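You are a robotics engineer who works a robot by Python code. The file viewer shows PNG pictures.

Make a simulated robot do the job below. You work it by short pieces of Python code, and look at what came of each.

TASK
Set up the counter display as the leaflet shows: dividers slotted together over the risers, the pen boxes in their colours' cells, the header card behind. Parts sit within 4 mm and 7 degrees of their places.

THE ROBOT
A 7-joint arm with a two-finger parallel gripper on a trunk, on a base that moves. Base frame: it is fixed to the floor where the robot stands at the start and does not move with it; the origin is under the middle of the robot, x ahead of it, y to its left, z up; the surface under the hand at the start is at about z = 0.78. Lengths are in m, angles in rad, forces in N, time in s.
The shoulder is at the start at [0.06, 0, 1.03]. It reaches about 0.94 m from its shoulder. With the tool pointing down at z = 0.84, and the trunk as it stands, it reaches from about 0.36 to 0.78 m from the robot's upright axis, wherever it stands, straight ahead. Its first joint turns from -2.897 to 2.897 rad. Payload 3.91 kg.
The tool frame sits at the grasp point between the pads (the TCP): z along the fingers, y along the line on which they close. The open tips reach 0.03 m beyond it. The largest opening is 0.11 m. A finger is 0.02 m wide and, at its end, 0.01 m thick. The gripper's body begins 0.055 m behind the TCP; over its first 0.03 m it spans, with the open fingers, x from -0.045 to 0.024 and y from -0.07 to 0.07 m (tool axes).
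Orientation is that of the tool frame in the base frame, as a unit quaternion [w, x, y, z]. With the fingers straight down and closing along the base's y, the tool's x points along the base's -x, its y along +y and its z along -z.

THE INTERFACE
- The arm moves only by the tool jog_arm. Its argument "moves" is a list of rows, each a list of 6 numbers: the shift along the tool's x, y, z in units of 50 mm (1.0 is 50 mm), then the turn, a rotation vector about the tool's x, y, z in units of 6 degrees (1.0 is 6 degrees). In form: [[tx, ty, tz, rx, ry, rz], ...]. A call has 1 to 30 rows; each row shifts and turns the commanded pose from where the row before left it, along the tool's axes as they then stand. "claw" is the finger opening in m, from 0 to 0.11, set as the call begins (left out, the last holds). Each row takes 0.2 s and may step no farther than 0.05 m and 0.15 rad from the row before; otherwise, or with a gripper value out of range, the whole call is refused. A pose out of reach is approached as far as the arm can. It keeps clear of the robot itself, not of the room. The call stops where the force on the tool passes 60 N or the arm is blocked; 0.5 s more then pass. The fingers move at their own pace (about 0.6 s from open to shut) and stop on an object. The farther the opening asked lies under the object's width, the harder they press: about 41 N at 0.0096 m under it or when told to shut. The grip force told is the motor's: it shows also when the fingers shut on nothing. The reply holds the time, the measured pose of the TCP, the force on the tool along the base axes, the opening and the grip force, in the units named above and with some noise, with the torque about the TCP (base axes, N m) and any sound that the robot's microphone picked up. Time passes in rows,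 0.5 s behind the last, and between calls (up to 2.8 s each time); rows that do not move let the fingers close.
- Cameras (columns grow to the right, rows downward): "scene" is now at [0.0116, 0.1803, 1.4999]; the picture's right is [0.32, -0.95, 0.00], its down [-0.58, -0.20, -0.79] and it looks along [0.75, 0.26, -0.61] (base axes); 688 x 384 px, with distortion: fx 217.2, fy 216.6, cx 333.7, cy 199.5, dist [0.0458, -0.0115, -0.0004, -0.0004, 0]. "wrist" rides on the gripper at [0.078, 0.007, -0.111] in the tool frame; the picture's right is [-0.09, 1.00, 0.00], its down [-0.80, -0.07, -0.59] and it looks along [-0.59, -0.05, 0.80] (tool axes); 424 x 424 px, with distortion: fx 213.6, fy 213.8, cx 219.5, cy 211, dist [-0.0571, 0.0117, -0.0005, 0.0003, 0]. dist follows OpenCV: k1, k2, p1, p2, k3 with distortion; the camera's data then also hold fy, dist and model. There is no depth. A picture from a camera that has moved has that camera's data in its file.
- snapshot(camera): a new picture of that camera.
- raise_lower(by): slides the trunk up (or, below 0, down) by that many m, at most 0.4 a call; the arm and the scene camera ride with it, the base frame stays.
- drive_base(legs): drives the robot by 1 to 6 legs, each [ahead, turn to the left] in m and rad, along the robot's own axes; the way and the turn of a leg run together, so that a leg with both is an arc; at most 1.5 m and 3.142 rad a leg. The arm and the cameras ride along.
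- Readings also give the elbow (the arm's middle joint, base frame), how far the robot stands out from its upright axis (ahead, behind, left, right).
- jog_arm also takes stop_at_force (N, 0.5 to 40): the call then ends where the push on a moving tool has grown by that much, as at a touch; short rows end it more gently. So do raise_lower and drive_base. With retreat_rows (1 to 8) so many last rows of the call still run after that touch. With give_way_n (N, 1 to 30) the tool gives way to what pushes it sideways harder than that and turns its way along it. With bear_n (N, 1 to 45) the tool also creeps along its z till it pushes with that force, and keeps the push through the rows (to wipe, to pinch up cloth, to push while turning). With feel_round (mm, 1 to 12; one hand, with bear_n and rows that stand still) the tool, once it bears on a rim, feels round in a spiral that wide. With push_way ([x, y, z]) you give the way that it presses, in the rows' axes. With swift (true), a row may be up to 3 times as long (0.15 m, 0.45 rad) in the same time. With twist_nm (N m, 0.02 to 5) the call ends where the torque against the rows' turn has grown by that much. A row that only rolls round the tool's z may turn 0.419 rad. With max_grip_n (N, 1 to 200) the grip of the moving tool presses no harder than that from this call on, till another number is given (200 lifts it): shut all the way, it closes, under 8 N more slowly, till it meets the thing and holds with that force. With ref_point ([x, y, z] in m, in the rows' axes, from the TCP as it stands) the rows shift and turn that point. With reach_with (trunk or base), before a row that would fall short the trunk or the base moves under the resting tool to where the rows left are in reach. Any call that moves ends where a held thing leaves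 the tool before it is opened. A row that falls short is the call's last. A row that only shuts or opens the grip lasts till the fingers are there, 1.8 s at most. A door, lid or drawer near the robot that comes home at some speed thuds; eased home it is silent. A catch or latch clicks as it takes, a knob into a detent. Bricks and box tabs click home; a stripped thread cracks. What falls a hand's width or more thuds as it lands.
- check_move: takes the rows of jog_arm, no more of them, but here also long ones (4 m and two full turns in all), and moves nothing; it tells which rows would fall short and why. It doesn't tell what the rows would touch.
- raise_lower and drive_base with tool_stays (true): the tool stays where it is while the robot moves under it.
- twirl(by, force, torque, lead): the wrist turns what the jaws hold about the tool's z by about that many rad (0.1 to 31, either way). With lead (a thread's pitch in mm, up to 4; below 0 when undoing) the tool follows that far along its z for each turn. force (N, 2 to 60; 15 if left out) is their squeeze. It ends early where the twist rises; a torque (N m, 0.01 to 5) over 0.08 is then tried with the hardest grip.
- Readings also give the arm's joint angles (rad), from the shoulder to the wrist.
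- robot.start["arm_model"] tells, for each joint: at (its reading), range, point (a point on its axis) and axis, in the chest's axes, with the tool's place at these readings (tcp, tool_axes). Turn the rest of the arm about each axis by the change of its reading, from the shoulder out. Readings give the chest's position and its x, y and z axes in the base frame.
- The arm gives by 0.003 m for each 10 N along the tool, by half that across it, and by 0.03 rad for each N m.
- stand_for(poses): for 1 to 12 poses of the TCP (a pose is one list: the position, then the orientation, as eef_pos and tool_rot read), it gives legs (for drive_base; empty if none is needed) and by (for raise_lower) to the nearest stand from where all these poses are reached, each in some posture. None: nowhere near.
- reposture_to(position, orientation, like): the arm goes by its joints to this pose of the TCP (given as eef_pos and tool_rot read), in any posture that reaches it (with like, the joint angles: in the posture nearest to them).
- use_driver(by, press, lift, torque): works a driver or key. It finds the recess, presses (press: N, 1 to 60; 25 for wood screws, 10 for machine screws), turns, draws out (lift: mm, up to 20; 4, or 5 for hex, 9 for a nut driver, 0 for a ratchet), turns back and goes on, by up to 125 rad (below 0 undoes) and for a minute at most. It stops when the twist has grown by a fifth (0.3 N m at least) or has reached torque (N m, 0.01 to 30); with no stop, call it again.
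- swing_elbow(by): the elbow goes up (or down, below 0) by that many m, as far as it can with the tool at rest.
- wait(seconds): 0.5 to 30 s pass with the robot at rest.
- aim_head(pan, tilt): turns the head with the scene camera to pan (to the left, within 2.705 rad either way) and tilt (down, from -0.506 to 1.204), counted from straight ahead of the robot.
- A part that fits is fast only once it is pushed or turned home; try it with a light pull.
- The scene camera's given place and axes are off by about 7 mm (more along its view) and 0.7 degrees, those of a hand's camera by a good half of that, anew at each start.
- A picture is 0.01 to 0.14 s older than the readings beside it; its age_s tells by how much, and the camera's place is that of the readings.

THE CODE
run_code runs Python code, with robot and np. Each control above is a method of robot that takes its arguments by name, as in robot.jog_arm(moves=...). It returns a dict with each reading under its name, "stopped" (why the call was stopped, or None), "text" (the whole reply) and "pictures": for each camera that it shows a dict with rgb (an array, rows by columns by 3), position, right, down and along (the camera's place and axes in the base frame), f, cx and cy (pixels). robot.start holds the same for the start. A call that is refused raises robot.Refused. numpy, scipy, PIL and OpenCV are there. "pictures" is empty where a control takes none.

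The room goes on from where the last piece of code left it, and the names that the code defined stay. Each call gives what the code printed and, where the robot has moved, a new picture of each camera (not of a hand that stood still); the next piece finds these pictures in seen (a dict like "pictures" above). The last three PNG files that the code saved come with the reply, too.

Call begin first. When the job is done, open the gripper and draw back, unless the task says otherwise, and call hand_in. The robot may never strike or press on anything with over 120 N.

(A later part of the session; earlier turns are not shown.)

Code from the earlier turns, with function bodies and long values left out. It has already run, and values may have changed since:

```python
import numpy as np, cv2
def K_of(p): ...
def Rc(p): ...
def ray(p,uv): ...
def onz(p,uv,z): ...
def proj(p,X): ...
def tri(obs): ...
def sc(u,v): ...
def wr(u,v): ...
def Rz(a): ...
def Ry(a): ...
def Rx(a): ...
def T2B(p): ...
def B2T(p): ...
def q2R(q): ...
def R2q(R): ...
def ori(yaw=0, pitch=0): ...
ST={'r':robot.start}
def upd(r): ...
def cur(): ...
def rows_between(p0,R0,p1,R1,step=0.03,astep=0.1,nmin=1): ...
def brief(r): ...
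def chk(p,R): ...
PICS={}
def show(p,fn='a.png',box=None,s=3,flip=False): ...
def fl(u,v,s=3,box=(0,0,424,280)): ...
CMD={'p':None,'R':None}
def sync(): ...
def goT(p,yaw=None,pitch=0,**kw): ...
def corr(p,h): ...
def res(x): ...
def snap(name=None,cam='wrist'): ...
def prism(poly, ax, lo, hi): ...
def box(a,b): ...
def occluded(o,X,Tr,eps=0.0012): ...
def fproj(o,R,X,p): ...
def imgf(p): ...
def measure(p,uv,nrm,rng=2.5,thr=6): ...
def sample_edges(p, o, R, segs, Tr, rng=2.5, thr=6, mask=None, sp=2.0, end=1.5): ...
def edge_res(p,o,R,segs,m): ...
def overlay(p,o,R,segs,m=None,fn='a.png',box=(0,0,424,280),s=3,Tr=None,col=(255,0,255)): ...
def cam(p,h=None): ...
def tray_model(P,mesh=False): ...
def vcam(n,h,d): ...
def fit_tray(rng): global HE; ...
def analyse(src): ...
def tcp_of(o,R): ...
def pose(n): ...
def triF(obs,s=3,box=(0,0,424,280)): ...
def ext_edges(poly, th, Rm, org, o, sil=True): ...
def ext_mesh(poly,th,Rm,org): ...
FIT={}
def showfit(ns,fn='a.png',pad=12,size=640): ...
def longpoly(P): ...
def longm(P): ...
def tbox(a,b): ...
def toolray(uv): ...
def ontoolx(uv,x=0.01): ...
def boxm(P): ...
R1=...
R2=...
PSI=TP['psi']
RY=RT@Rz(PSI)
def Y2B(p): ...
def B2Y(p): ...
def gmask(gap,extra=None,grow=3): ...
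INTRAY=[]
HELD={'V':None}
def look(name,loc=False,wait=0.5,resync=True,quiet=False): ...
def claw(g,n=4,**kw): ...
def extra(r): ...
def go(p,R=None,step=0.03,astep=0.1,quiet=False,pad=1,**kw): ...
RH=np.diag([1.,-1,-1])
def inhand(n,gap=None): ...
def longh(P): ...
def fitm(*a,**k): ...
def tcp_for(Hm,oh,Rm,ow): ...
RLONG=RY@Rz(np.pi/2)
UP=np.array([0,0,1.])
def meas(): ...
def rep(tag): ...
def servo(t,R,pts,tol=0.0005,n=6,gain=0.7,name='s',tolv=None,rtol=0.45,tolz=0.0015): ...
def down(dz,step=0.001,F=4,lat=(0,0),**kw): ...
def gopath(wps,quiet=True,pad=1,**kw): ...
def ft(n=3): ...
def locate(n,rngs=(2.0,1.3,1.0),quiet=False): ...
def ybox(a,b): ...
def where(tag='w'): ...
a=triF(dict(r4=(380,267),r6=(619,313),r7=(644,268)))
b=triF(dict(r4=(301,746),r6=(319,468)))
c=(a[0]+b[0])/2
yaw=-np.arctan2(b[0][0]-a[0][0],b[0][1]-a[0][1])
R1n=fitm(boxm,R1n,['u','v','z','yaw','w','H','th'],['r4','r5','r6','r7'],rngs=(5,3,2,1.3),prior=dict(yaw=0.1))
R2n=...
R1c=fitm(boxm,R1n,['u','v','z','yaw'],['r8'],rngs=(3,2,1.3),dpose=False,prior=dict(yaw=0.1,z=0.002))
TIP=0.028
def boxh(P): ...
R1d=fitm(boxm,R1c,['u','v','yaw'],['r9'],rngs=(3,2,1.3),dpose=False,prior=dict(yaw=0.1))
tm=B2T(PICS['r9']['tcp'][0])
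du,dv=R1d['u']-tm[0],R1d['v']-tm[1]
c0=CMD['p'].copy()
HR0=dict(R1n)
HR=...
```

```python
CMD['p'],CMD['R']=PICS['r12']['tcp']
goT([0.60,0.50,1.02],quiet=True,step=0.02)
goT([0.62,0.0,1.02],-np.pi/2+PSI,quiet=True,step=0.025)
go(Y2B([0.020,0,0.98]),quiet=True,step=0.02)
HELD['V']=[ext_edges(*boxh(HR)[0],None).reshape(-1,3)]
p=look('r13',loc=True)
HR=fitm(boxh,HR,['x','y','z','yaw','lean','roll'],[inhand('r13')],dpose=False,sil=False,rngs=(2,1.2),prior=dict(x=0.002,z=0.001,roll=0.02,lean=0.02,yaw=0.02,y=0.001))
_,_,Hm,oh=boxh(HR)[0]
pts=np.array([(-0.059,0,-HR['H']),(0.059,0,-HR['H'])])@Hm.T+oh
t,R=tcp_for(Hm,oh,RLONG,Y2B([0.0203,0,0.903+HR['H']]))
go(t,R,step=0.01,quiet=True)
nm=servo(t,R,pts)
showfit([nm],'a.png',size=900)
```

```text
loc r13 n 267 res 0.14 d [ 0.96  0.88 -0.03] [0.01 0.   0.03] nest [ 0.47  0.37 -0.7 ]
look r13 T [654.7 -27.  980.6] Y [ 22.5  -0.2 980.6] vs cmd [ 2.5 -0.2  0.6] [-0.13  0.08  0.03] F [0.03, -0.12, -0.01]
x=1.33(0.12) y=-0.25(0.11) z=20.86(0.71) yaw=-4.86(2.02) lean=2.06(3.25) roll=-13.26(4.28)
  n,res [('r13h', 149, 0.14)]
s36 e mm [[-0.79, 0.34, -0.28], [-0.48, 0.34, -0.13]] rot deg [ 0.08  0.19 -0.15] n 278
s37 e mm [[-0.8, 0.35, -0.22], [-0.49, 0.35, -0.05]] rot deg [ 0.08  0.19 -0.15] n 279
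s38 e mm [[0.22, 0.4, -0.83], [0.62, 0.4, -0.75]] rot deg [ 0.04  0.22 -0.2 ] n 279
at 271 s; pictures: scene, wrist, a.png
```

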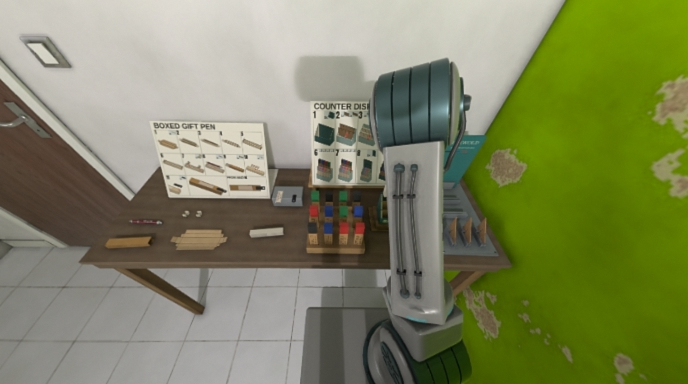

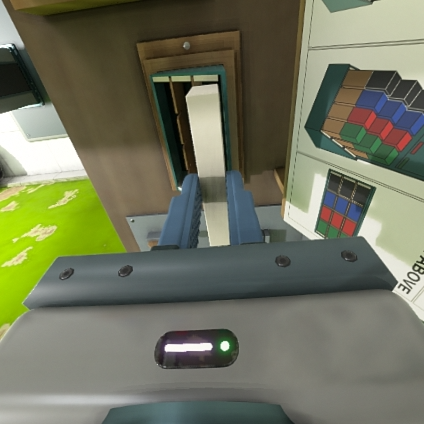

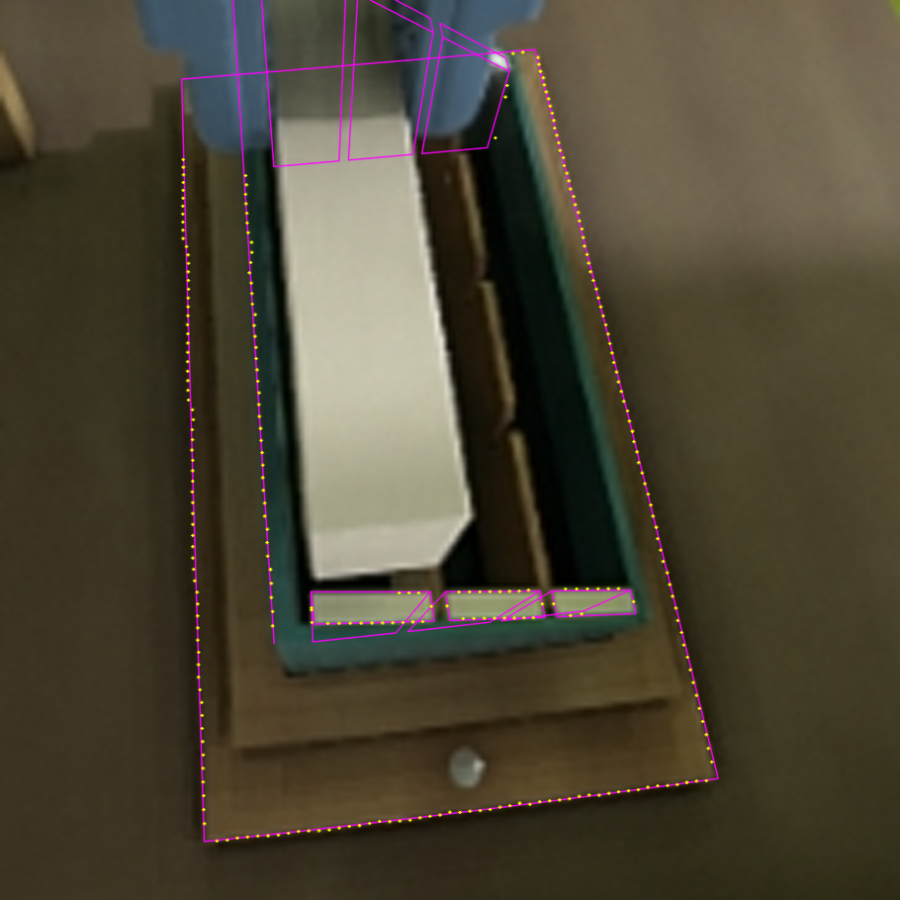

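```python
r=down(0.021,step=0.0012,F=2.5); X=where()
if not r['stopped']:
    r=down(0.013,step=0.001,F=2.5); X=where(); ft(1)
print(B2Y(ST['last']['tcp'][0]))
show(ST['last'],'a.png',flip=True,box=(130,20,300,250),s=5)
```

```text
t 275.1 Y [ 19.5  -1.1 946.6] F [-0.  -0.1  0.4] M [ 0.02  0.01 -0.05] gap 0.0177 
  pts [[20.4, -58.5, 881.9], [20.9, 59.5, 882.1]] nest [ 0.16  0.29 -0.3 ]
t 278.5 Y [ 18.9  -2.  931.6] F [-0.1 -0.  -0.3] M [-0.02 -0.08  0.02] gap 0.0177 
  pts [[20.0, -59.1, 867.2], [20.4, 58.9, 867.4]] nest [0.41 0.33 0.  ]
  F [-0.09  0.19  0.21] M [-0.009  0.004  0.03 ]
[ 0.0206 -0.0013  0.9322]
at 279 s; pictures: scene, wrist, a.png
```

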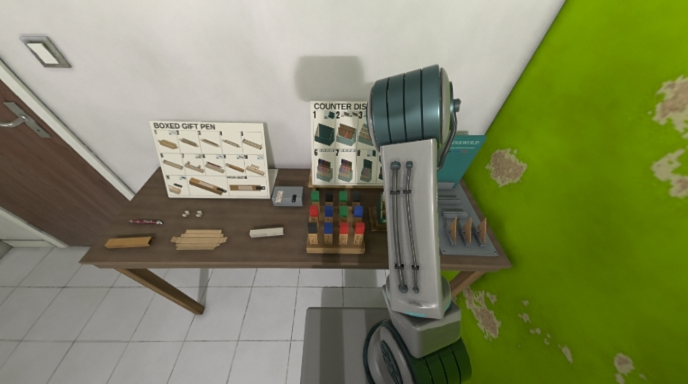

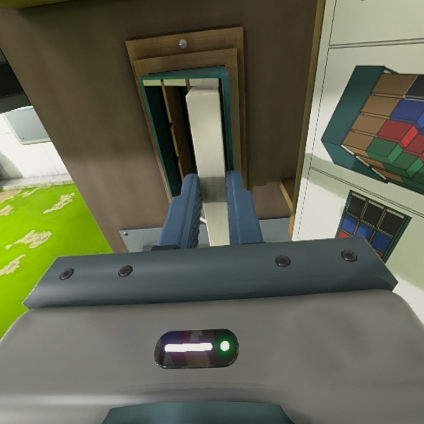

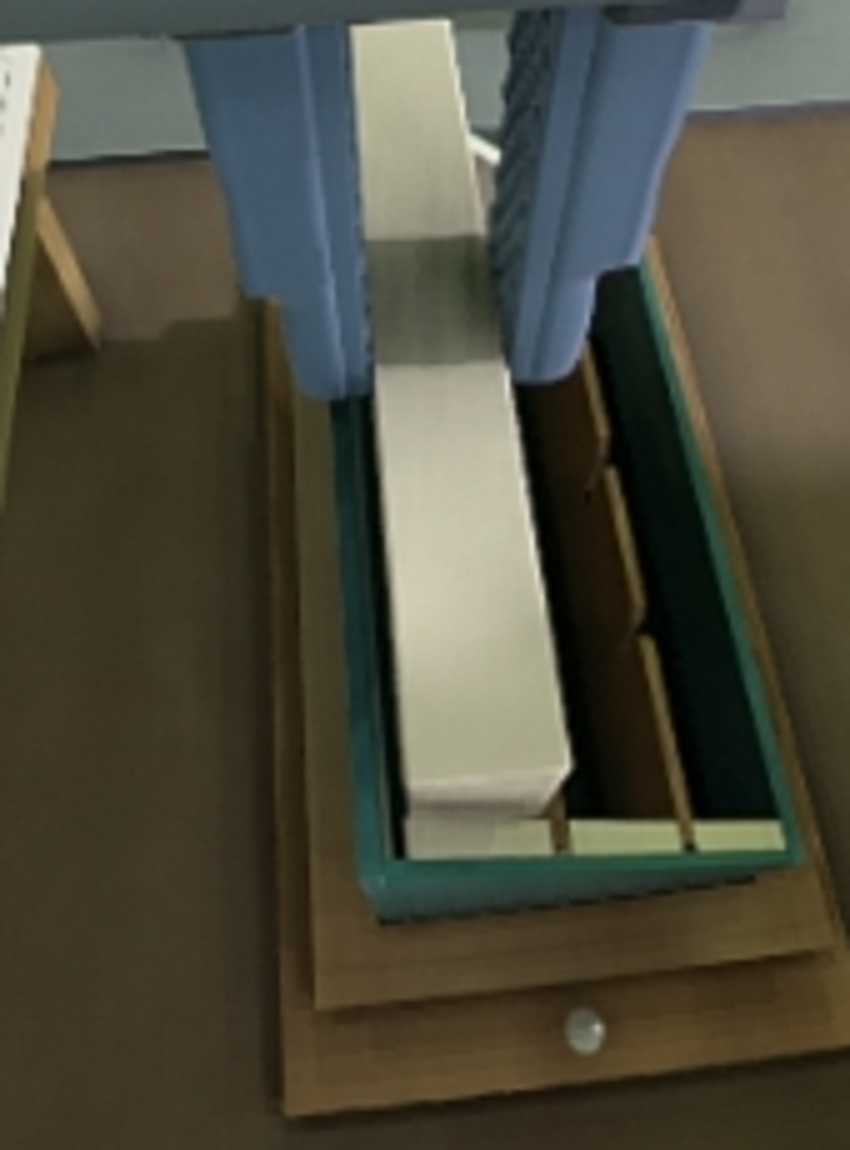

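```python
r=down(0.004,step=0.001,F=2.5,lat=(-0.0006,0)); X=where(); ft(1)
claw(0.023,n=5); HELD['V']=None
gopath([(CMD['p']+0.02*UP,CMD['R'],0.01)],claw=0.07)
p=look('r14',loc=True); show(p,'a.png',flip=True,box=(120,20,310,250),s=5)
```

```text
t 280.8 Y [ 20.2  -1.3 929. ] F [0.  0.1 0. ] M [-0.03 -0.03 -0.02] gap 0.0177 
  pts [[20.2, -58.7, 864.2], [20.7, 59.3, 864.7]] nest [ 0.37  0.6  -0.36]
  F [ 0.22 -0.19 -0.25] M [ 0.004  0.009 -0.02 ]
claw 0.023 gap 0.0231 gf 0.0 F [-0.  -0.1  0.1] None []
loc r14 n 418 res 0.15 d [0.01 0.49 0.16] [ 0.01  0.03 -0.02] nest [ 0.31  0.31 -0.35]
look r14 T [652.3 -27.5 948.5] Y [ 20.1  -0.7 948.5] vs cmd [-0.7  0.8 -1.4] [ 0.06  0.23 -0.21] F [0.19, 0.16, -0.22]
at 284 s; pictures: scene, wrist, a.png
```

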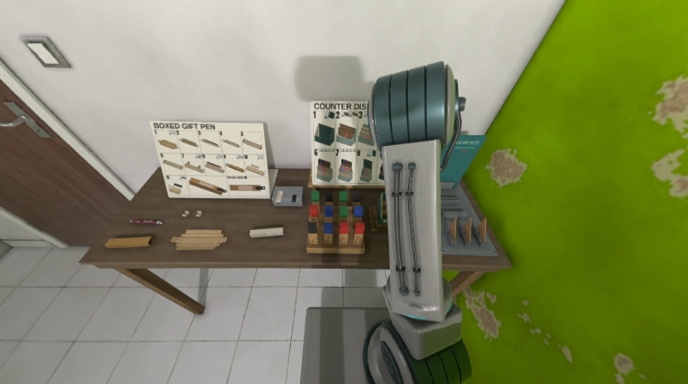

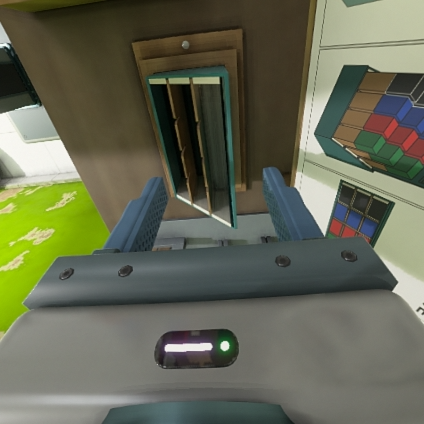

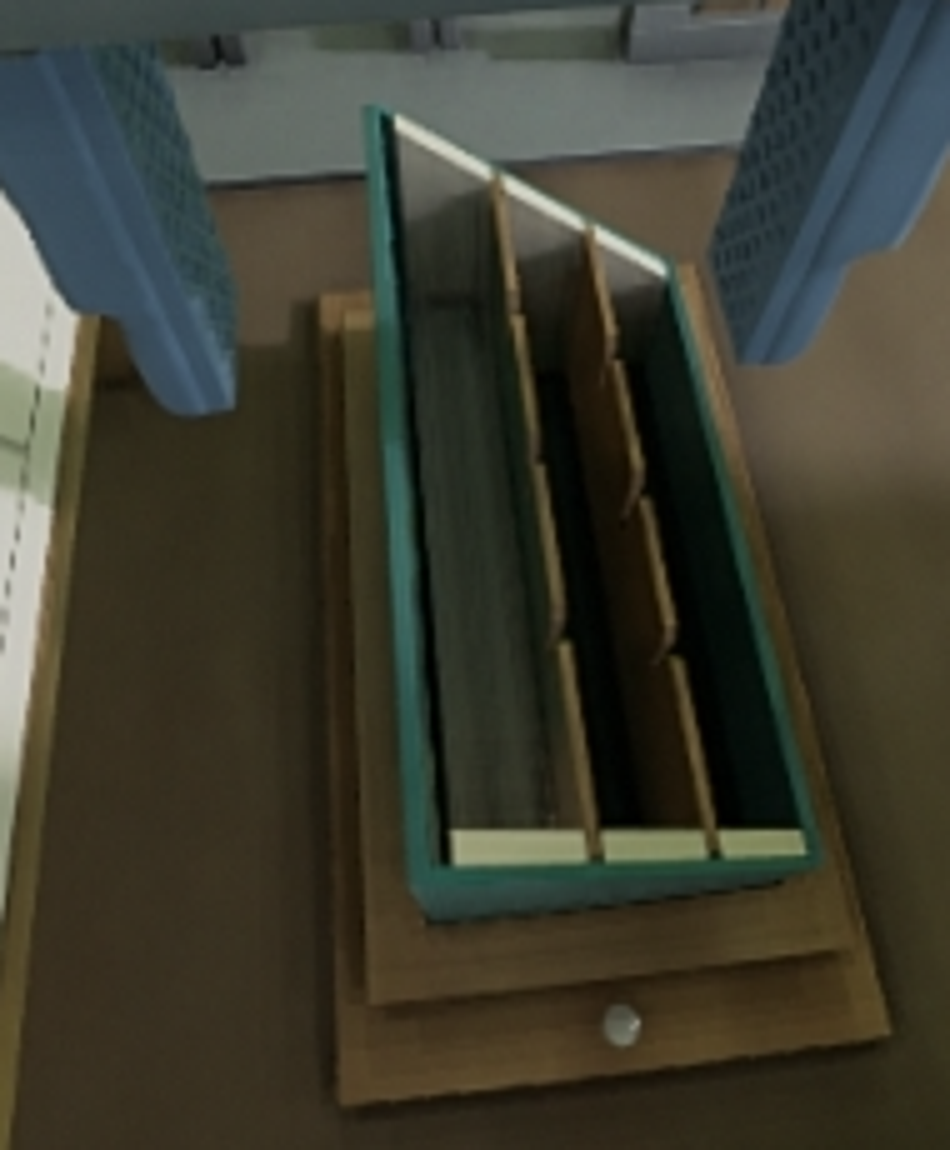

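```python
def gam(p,g=0.5):
    q=dict(p); q['rgb']=(255*(p['rgb']/255.)**g).astype(np.uint8); q.pop('sp',None); return q
def lineu(n,z,u0,vs=np.linspace(-0.055,0.055,12),rng=3,thr=3):
    p=PICS[n]; o,R=pose(n); X=np.array([Y2B([u0,v,z]) for v in vs]); uv=fproj(o,R,X,p); d=fproj(o,R,X+RY@[0.001,0,0],p)-uv; tg=fproj(o,R,X+RY@[0,0.001,0],p)-uv
    nr=np.c_[tg[:,1],-tg[:,0]]; nr/=np.linalg.norm(nr,axis=1,keepdims=True); s,g,k=measure(p,uv,nr,rng,thr)
    return np.where(k,np.round(u0*1000+s/(d*nr).sum(1),1),np.nan)
print(lineu('r14',0.8325,0.0295))
def ysegs(a,b):
    (u0,v0,z),(u1,v1)=a,b; c=[(u0,v0,z),(u1,v0,z),(u1,v1,z),(u0,v1,z)]; return np.array([[Y2B(c[i]),Y2B(c[(i+1)%4])] for i in range(4)])
overlay(gam(PICS['r14']),*pose('r14'),ysegs((0.011,-0.059,0.8325),(0.0292,0.059)),None,'a.png',(150,60,260,240),7);
```

```text
[32.9 30.7 30.3 30.3 30.6 30.4 30.2 30.1 30.2 30.2 30.4 30.3]
at 284 s; pictures: a.png
```

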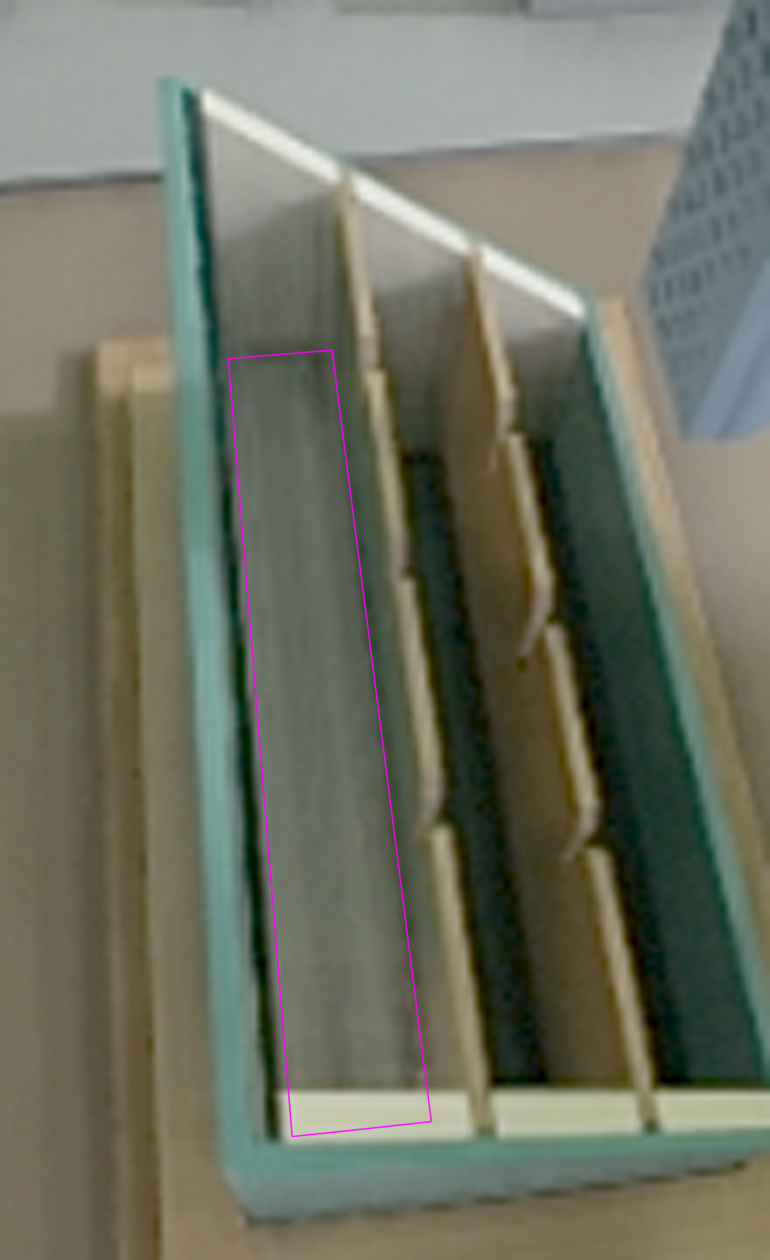

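```python
for n in ('t1','t3','t9','t2','t8','t10'): print(n,'floor line',lineu(n,0.7885,0.0335,vs=np.linspace(-0.05,0.05,8),rng=2.5,thr=1.5))
for n in ('t6','t5','t7','i5','i4','r14','i6'):
    print(n,'rim inner',lineu(n,0.8986,0.0337,vs=np.linspace(-0.05,0.055,8),rng=1.5,thr=1.5))
for n in ('t6','t4','t5'): print(n,'front floor',lineu(n,0.7885,-0.0339,vs=np.linspace(-0.05,0.05,8),rng=2.5,thr=1.0))
k=[k for k in PICS if k.startswith('w3')]; print(k)
q=gam(PICS['i4']); 
sg=np.array([[Y2B([u,0.066,0.8986]),Y2B([u,0.03,0.8986])] for u in(0.0301,0.0335,0.036)])
overlay(q,*pose('i4'),sg,None,'a.png',(215,55,275,125),14);
overlay(gam(PICS['t6']),*pose('t6'),np.array([[Y2B([u,0.066,0.8986]),Y2B([u,-0.066,0.8986])] for u in(0.0335,0.036)]),None,'b.png',(240,50,310,110),14);
```

```text
t1 floor line [33.4 33.  33.9 34.7 34.5 34.2 33.3 33.6]
t3 floor line [33.2 33.2 33.6 34.  34.  34.  33.5 33.5]
t9 floor line [34.3 34.  32.4 32.8 32.1 31.1 31.4 34.2]
t2 floor line [33.7 33.8 33.8 35.2 31.2 33.5 34.3 33.4]
t8 floor line [33.4 33.4 34.3 34.3 33.8 34.2 34.2 33.4]
t10 floor line [33.2 33.3 33.7 33.9 33.7 33.7 33.5 33.8]
t6 rim inner [33.8 33.8 33.1 34.  33.8 33.1 33.7 33. ]
t5 rim inner [33.9 33.6 34.  33.7 33.5 33.8 33.7 33.1]
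t7 rim inner [34.1 33.8 33.9 33.8 33.6 33.8 33.1 33. ]
i5 rim inner [ nan 32.9 33.  33.4 32.8 33.3 33.1 33.3]
i4 rim inner [ nan  nan 33.7 33.7 32.9 33.9 33.6 33.6]
r14 rim inner [32.6 32.3 33.7  nan 32.5  nan 33.2 33. ]
i6 rim inner [34.6 33.5 34.4  nan 33.9 33.8 32.7 33.3]
t6 front floor [-33.9 -34.2 -34.  -34.2 -34.2 -34.  -34.  -34.1]
t4 front floor [-35.8 -35.9 -35.9 -35.9 -35.2 -35.5 -35.8 -34.1]
t5 front floor [-33.9 -34.6 -34.2 -34.3 -34.4 -34.4 -34.3 -34. ]
['w31', 'w31h', 'w32', 'w33', 'w34', 'w35', 'w39']
at 284 s; pictures: a.png, b.png
```

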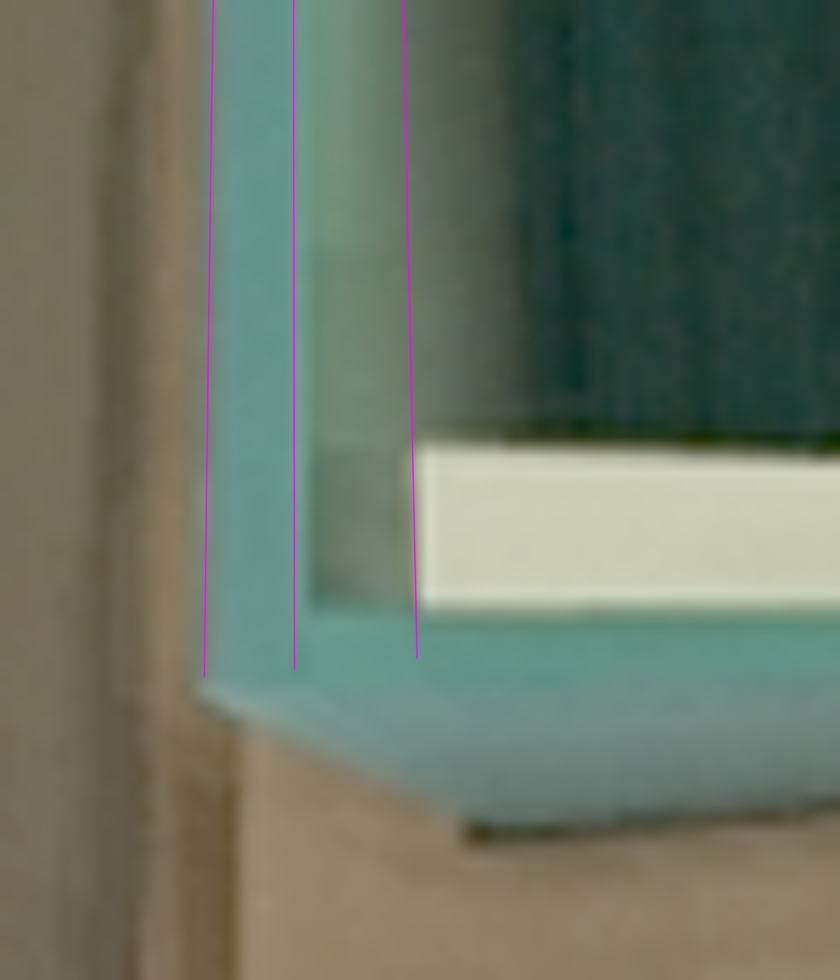

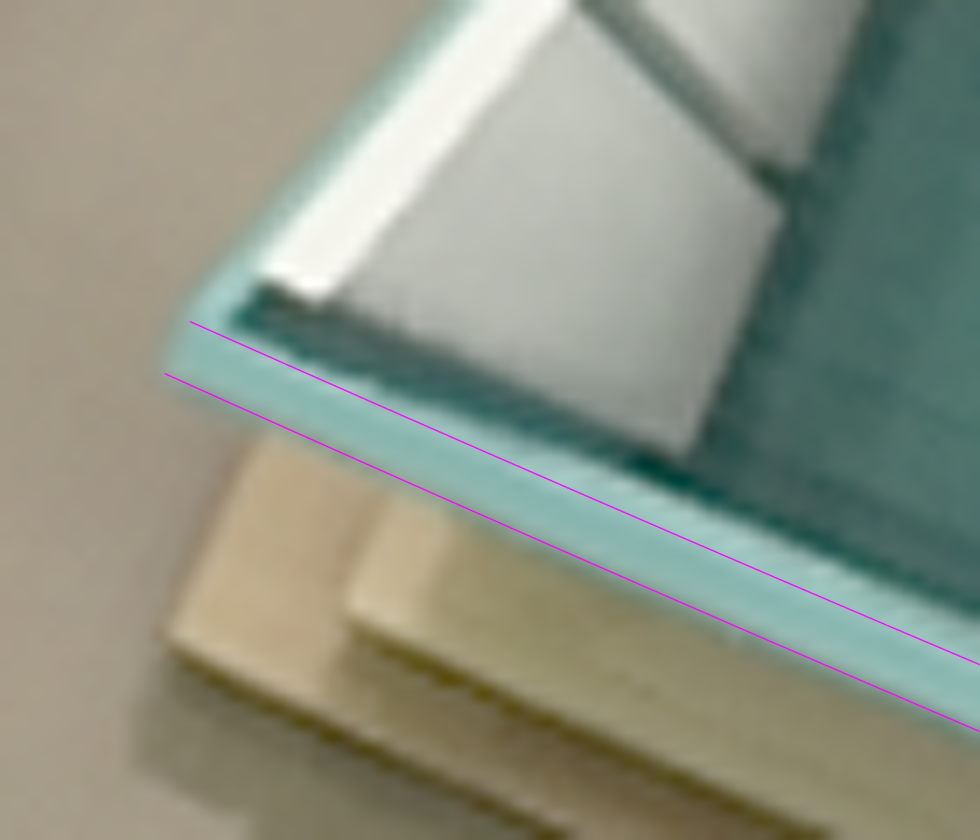

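```python
INTRAY.append(ybox((0.0121,-0.059,0.7885),(0.0303,0.059,0.8325)))
goT([0.62,-0.02,1.02],quiet=True)
goT([0.56,0.45,1.02],-np.pi/2+R2n['yaw'],quiet=True,claw=0.045)
goT([R2n['u'],R2n['v'],0.86],quiet=True)
p=look('r15')
R2n.update(th=0.0182,w=0.059)
R2c=fitm(boxm,R2n,['u','v','z','yaw'],['r15'],rngs=(4,3,2,1.3),dpose=False,prior=dict(yaw=0.1,z=0.002)); showfit(['r15'],'a.png',size=800)
if len(FIT['r15'][4][0])>100:
    claw(0.0,n=5,max_grip_n=10)
    goT([R2c['u'],R2c['v'],0.838],-np.pi/2+R2c['yaw'],quiet=True,step=0.01)
    r=gopath([(CMD['p']-0.014*UP,CMD['R'],0.0006)],quiet=False,pad=3,stop_at_force=2.5); ft(1)
    p=look('r16',resync=False)
```

```text
look r15 T [551.5 455.8 859.1] Y [-77.9 483.2 859.1] vs cmd [-0.9 -1.4 -0.9] [-0.18 -0.08 -0.1 ] F [0.12, 0.16, -0.13]
u=552.67(0.07) v=456.78(0.20) z=803.54(0.71) yaw=114.40(1.89)
  n,res [('r15', 149, 0.15)]
claw 0.0 gap 0.0003 gf 31.7 F [ 0.1 -0.1  0.1] None []
t 299.7 Y [-77.8 483.1 829.9] F [ 0.3 -0.4  0.3] M [-0.01  0.01 -0.04] gap 0.0003 ['stopped in row 16: the force on the tool changed by as much ']
  F [ 0.35 -0.33  0.67] M [ 0.033 -0.024  0.03 ]
look r16 T [551.8 456.2 830.6] Y [-77.6 483.6 830.6] vs cmd [-0.9 -0.6  0.9] [ 0.04 -0.06  0.25] F [0.04, 0.19, 0.66]
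at 301 s; pictures: scene, wrist, a.png
```

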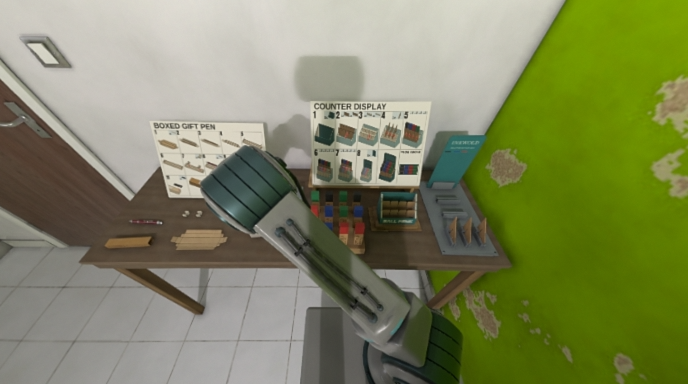

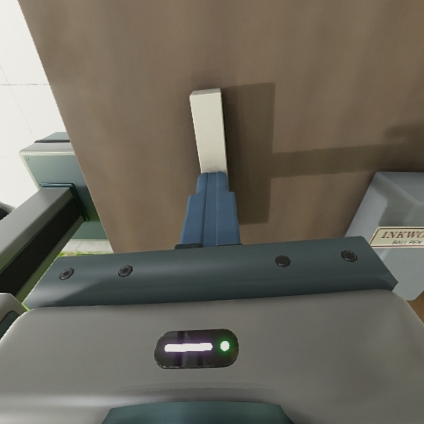

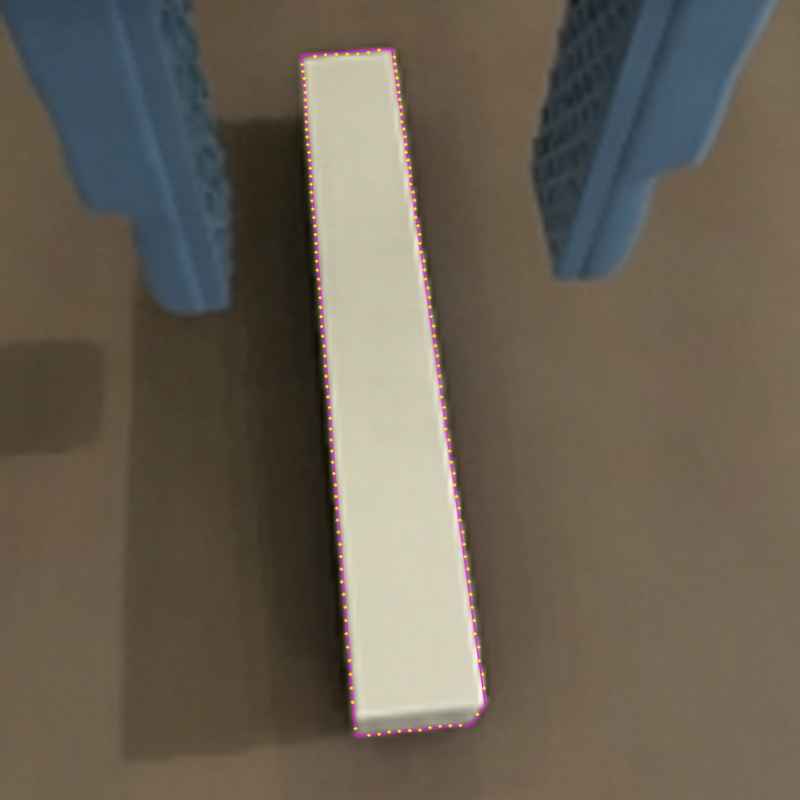

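```python
R2d=fitm(boxm,R2c,['u','v','yaw'],['r16'],rngs=(3,2,1.3),dpose=False,prior=dict(yaw=0.1))
tm=B2T(PICS['r16']['tcp'][0]); du,dv=R2d['u']-tm[0],R2d['v']-tm[1]; print(du,dv)
c0=CMD['p'].copy()
gopath([(c0+0.004*UP,CMD['R'],0.002)],pad=0)
claw(0.034,n=3)
gopath([(c0+T2B([du,dv,-0.0042]),CMD['R'],0.002)],quiet=False,stop_at_force=4)
p=look('r17',resync=False)
claw(0.0,n=7,max_grip_n=14)
p=look('r18',resync=False)
gopath([(CMD['p']+0.01*UP,CMD['R'],0.002),(CMD['p']+0.05*UP,CMD['R'],0.01)],quiet=False)
p=look('r19',resync=False)
HR0=dict(R2n);HR0.update(x=0,y=-0.0005,z=TIP-0.004,yaw=0,lean=0,roll=0,H=0.022)
HR=fitm(boxh,HR0,['x','y','z','yaw','lean','roll'],[inhand('r19')],dpose=False,sil=False,rngs=(3,2,1.2),prior=dict(x=0.002,z=0.001,roll=0.01,lean=0.02,yaw=0.02,y=0.001)); showfit(['r19h'],'a.png',size=800)
```

```text
u=552.92(0.21) v=456.96(0.14) yaw=118.27(5.31)
  n,res [('r16', 70, 0.11)]
0.0011073103312617683 0.0007334371476253043
claw 0.034 gap 0.0342 gf 0.0 F [-0.2  0.  -0.2] None []
t 303.9 Y [-76.5 484.3 827.7] F [0.3 0.6 0. ] M [-0.02 -0.01  0.04] gap 0.0342 
look r17 T [554.  456.6 826. ] Y [-75.4 484.  826. ] vs cmd [ 0.2 -0.9  0.5] [-0.1  -0.14  0.25] F [-0.19, 0.35, 0.0]
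claw 0.0 gap 0.0178 gf 11.3 F [-0.1 -0.   0.1] None []
look r18 T [554.2 456.5 826.1] Y [-75.2 483.9 826.1] vs cmd [ 0.4 -1.   0.6] [-0.15 -0.13  0.26] F [0.2, -0.27, 0.19]
t 309.6 Y [-76.  484.  877.5] F [-0.5  0.  -0.5] M [ 0.    0.   -0.02] gap 0.0178 
look r19 T [553.3 456.7 875.8] Y [-76.1 484.1 875.8] vs cmd [-0.5 -0.8  0.3] [-0.04 -0.06  0.19] F [0.24, 0.11, -0.11]
x=-0.49(0.13) y=-0.56(0.11) z=23.81(0.72) yaw=-6.44(2.12) lean=2.98(6.54) roll=0.50(6.13)
  n,res [('r19h', 139, 0.12)]
at 310 s; pictures: scene, wrist, a.png
```

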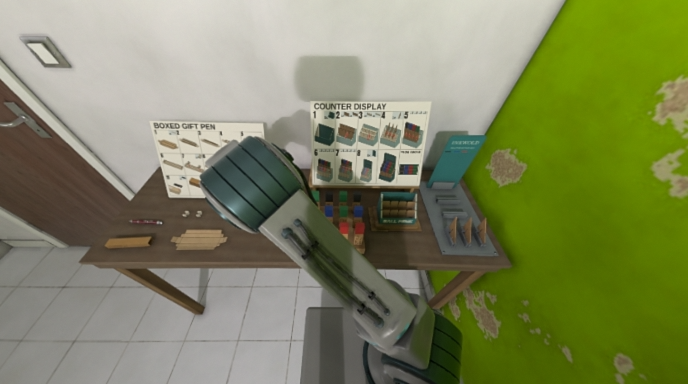

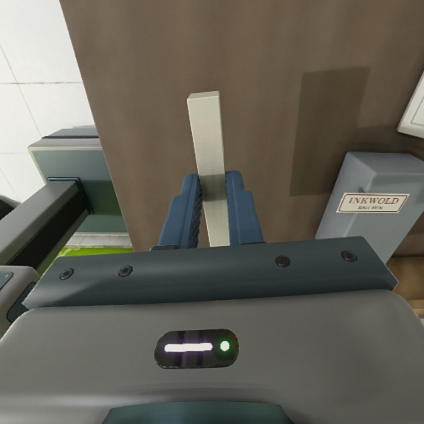

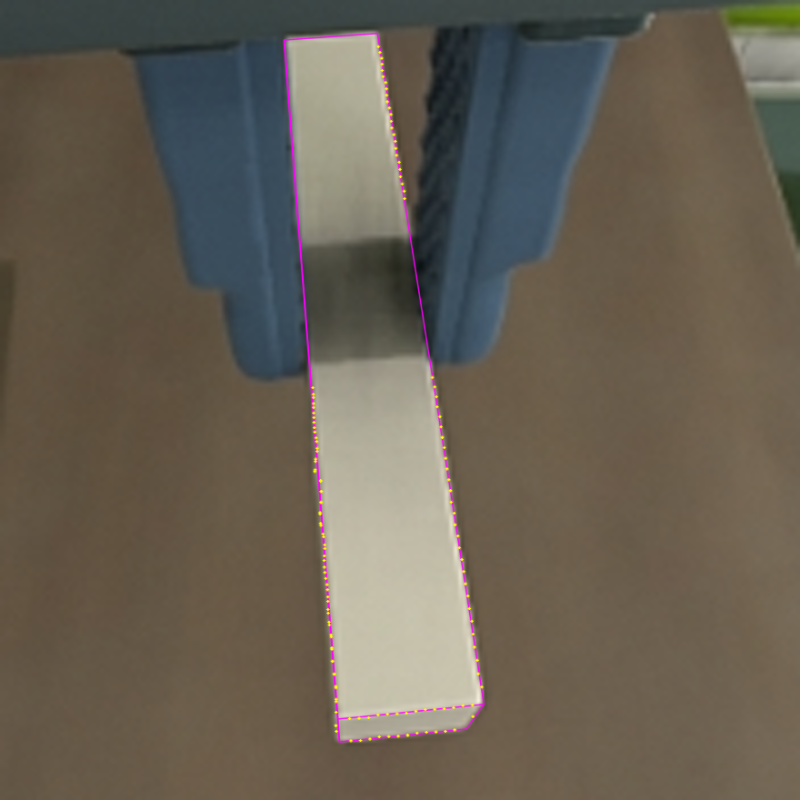

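```python
goT([0.555,0.457,1.0],quiet=True,step=0.02)
goT([0.62,0.0,1.0],-np.pi/2+PSI,quiet=True,step=0.025)
go(Y2B([-0.003,0,0.95]),quiet=True,step=0.02)
HELD['V']=[ext_edges(*boxh(HR)[0],None).reshape(-1,3)]
p=look('r20',loc=True)
HR=fitm(boxh,HR,['x','y','z','yaw','lean','roll'],[inhand('r19'),inhand('r20')],dpose=False,sil=False,rngs=(2,1.2),prior=dict(x=0.002,z=0.001,roll=0.01,lean=0.01,yaw=0.02,y=0.001))
_,_,Hm,oh=boxh(HR)[0]
pts=np.array([(-0.059,0,-HR['H']),(0.059,0,-HR['H'])])@Hm.T+oh
t,R=tcp_for(Hm,oh,RLONG,Y2B([-0.0025,0,0.881+HR['H']]))
go(t,R,step=0.01,quiet=True)
nm=servo(t,R,pts,rtol=0.35)
print('tall front top edge',lineu(nm,0.876,0.0082,vs=np.linspace(0.0,0.058,8),rng=1.5))
print('short rear top edge',lineu(nm,0.854,-0.0118,vs=np.linspace(0.0,0.058,8),rng=1.5))
showfit([nm],'a.png',size=900)
```

```text
loc r20 n 313 res 0.19 d [0.22 0.39 0.4 ] [ 0.01 -0.   -0.02] nest [0.08 0.18 0.57]
look r20 T [631.1 -26.2 949.4] Y [ -1.1   0.8 949.4] vs cmd [ 1.9  0.8 -0.6] [ 0.1  -0.03  0.2 ] F [0.11, 0.26, -0.12]
x=-0.46(0.11) y=-0.47(0.09) z=23.14(0.61) yaw=-7.03(1.61) lean=1.52(4.84) roll=-3.65(5.38)
  n,res [('r19h', 137, 0.15), ('r20h', 137, 0.19)]
s42 e mm [[-0.05, -0.61, 1.36], [0.32, -0.61, 1.97]] rot deg [ 0.3   0.01 -0.18] n 281
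s43 e mm [[0.22, -0.66, -1.07], [0.48, -0.66, -0.2]] rot deg [ 0.42  0.09 -0.13] n 285
s44 e mm [[0.16, 0.1, -0.87], [0.74, 0.1, -1.39]] rot deg [-0.25  0.02 -0.28] n 287
tall front top edge [7.  7.2 7.4 7.5 7.4 7.5 7.5 7.5]
short rear top edge [ nan  nan  nan  nan  nan  nan  nan -12.]
at 321 s; pictures: scene, wrist, a.png
```

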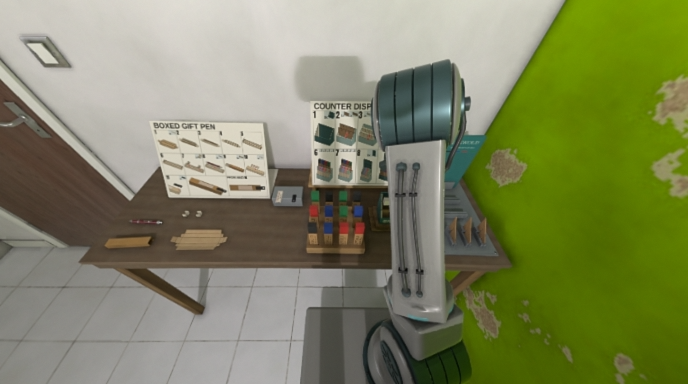

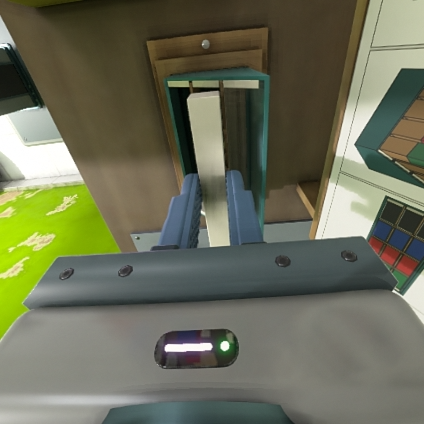

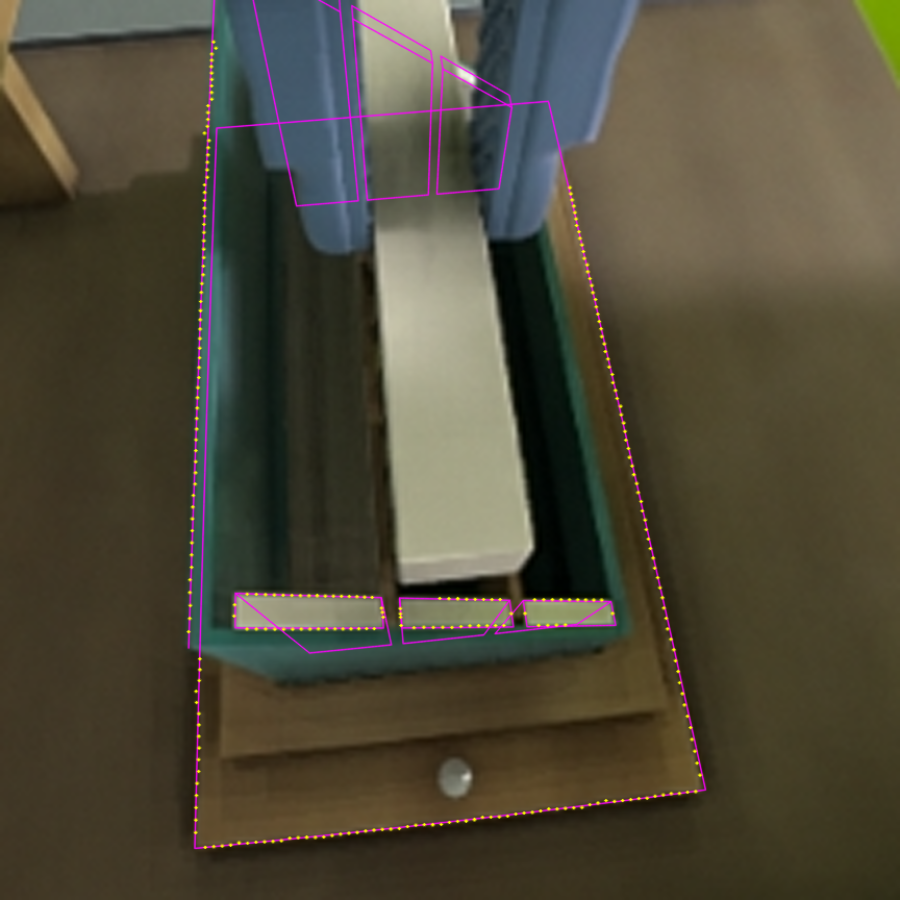

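```python
r=down(0.009,step=0.001,F=2.5); X=where()
if not r['stopped']:
    dz=B2Y(ST['last']['tcp'][0])[2]-TIP-0.8772
    r=down(dz,step=0.001,F=2.5); X=where(); ft(1)
print(B2Y(ST['last']['tcp'][0]))
show(ST['last'],'a.png',flip=True,box=(150,50,280,220),s=6)
```

```text
t 323.2 Y [ -3.4   1.2 914.5] F [-0.6  0.1 -0.4] M [-0.   -0.03  0.  ] gap 0.0178 
  pts [[-3.5, -60.1, 871.9], [-3.1, 57.9, 871.6]] nest [-0.05 -1.01 -0.66]
t 326.5 Y [ -2.8  -0.  904.3] F [-0.2  0.1  2.5] M [-0.01 -0.01  0.01] gap 0.0178 ['stopped in row 14: the force on the tool changed by as much ']
  pts [[-2.9, -58.9, 861.0], [-2.5, 59.1, 860.8]] nest [ 0.2   0.46 -0.05]
  F [-0.39 -0.28  0.6 ] M [-0.045 -0.003  0.02 ]
[-0.0022  0.0008  0.906 ]
at 327 s; pictures: scene, wrist, a.png
```

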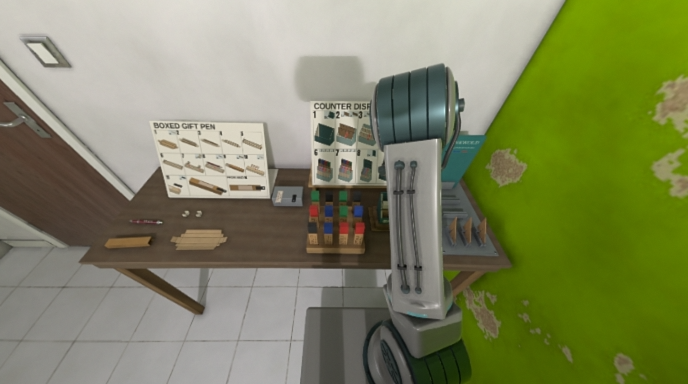

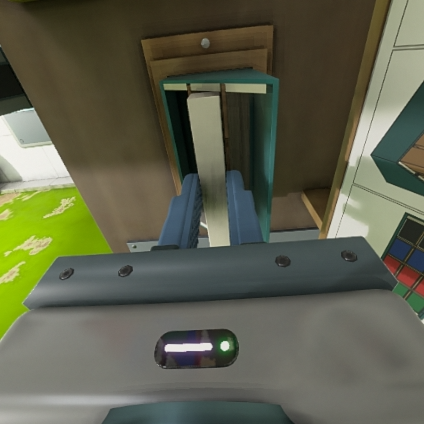

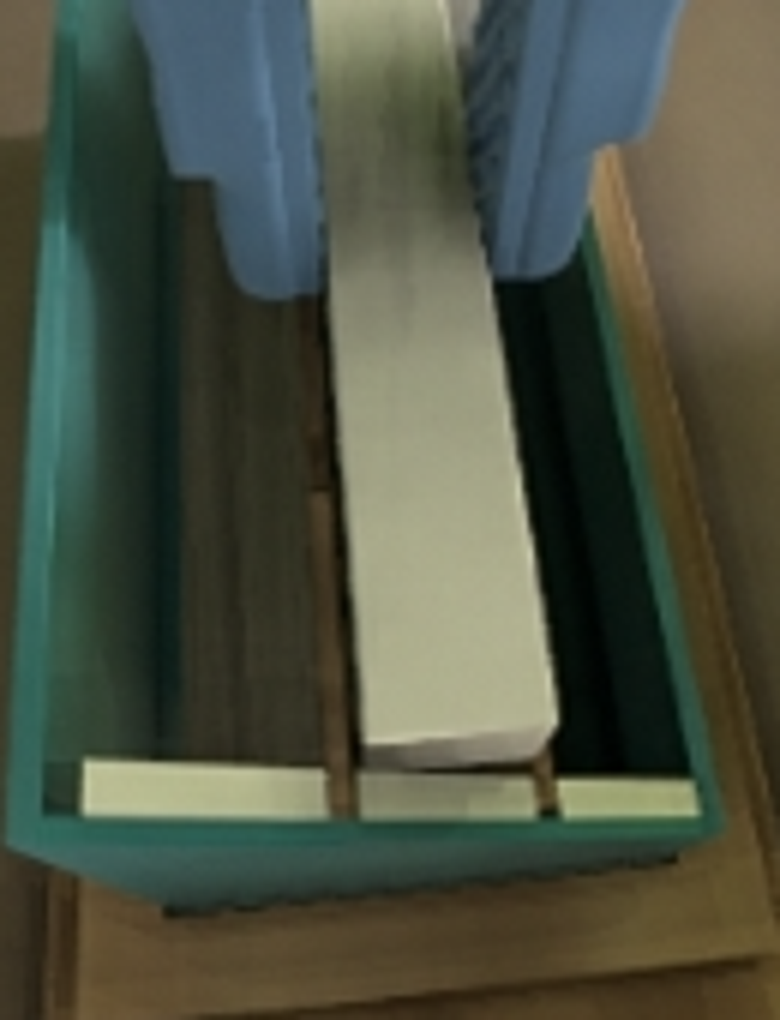

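```python
gopath([(CMD['p']+0.001*UP,CMD['R'],0.001),(CMD['p']+RY@[0.0012,0,0.001],CMD['R'],0.0006)],pad=2,quiet=False); X=where(); ft(1)
show(ST['last'],'a.png',flip=True,box=(170,70,250,190),s=9)
```

```text
t 328.1 Y [ -2.   -0.1 905.8] F [ 0.1  0.3 -0.2] M [ 0.01 -0.01  0.02] gap 0.0178 
  pts [[-1.6, -59.4, 862.5], [-1.3, 58.6, 862.2]] nest [-0.1  -0.17 -0.41]
  F [-0.12  0.02  0.21] M [ 0.021  0.024 -0.02 ]
at 329 s; pictures: scene, wrist, a.png
```

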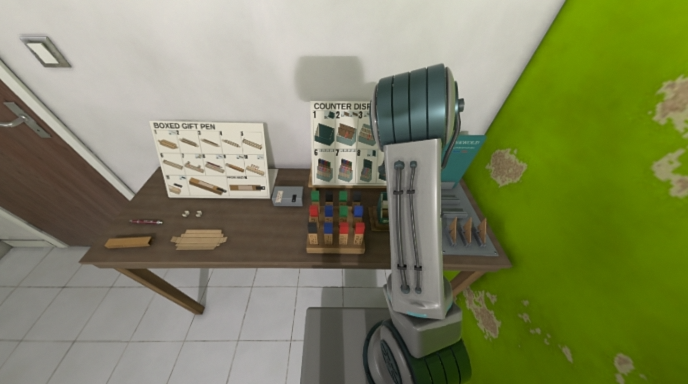

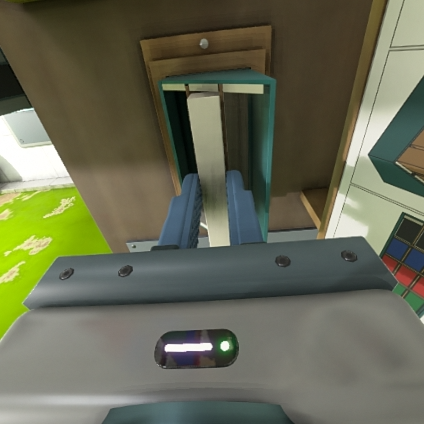

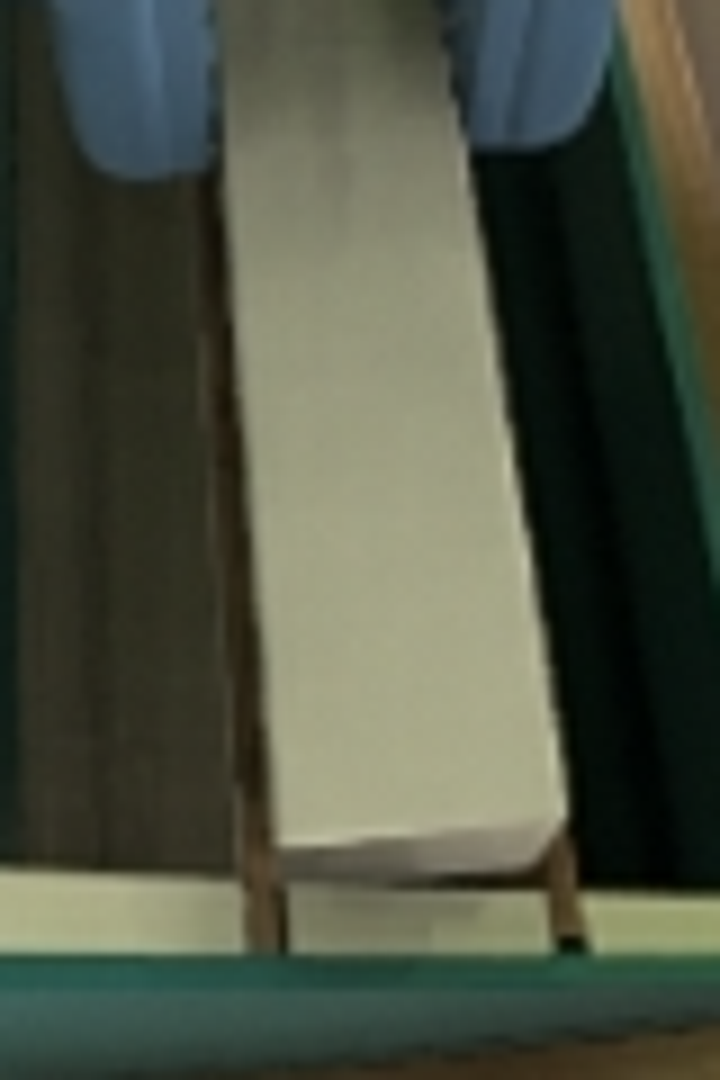

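```python
gopath([(CMD['p']-0.001*UP,CMD['R'],0.001)],pad=2); X=where()
if -0.0019<X[:,0].mean()<-0.0007 and abs(X[:,1].mean())<0.0008:
    claw(0.022,n=5); HELD['V']=None
    gopath([(CMD['p']+0.035*UP,CMD['R'],0.01)]); claw(0.07)
    p=look('r21',loc=True)
    overlay(gam(p),*pose('r21'),ysegs((-0.0108,-0.059,0.8105),(0.0074,0.059)),None,'a.png',(150,60,290,240),7);
```

```text
pts [[-1.5, -60.6, 861.3], [-1.1, 57.4, 860.9]] nest [ 0.18 -0.2  -0.87]
at 329 s; pictures: scene, wrist
```

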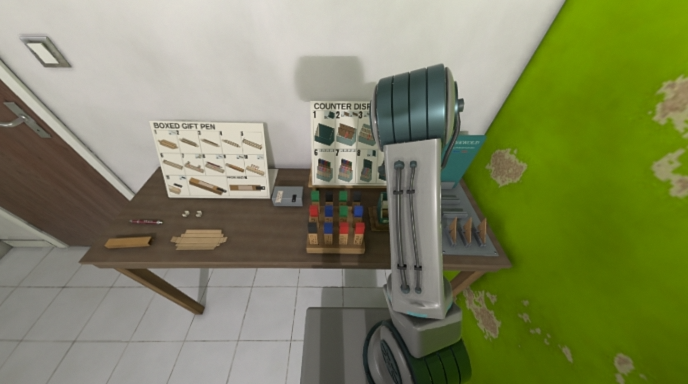

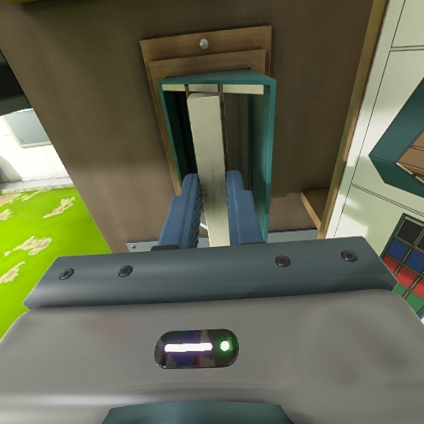

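```python
ks=[k for k in PICS if k[0]=='w' and not k.endswith('h')][-4:]; print(ks)
for k in ks:
    print(k,np.round(B2Y(tcp_of(*cam(PICS[k]))[0])*1000,2),np.round(B2Y(PICS[k]['tcp'][0])*1000,2)); 
showfit(ks[-2:],'a.png',size=800)
```

```text
['w45', 'w46', 'w47', 'w48']
w45 [ -3.38  -0.42 917.13] [ -2.88  -0.41 916.92]
w46 [ -2.47   1.12 905.94] [ -2.24   0.78 906.02]
w47 [ -0.41  -0.16 907.77] [ -0.96   0.27 907.52]
w48 [ -1.57  -0.68 905.81] [ -0.86  -0.93 906.24]
at 329 s; pictures: a.png
```

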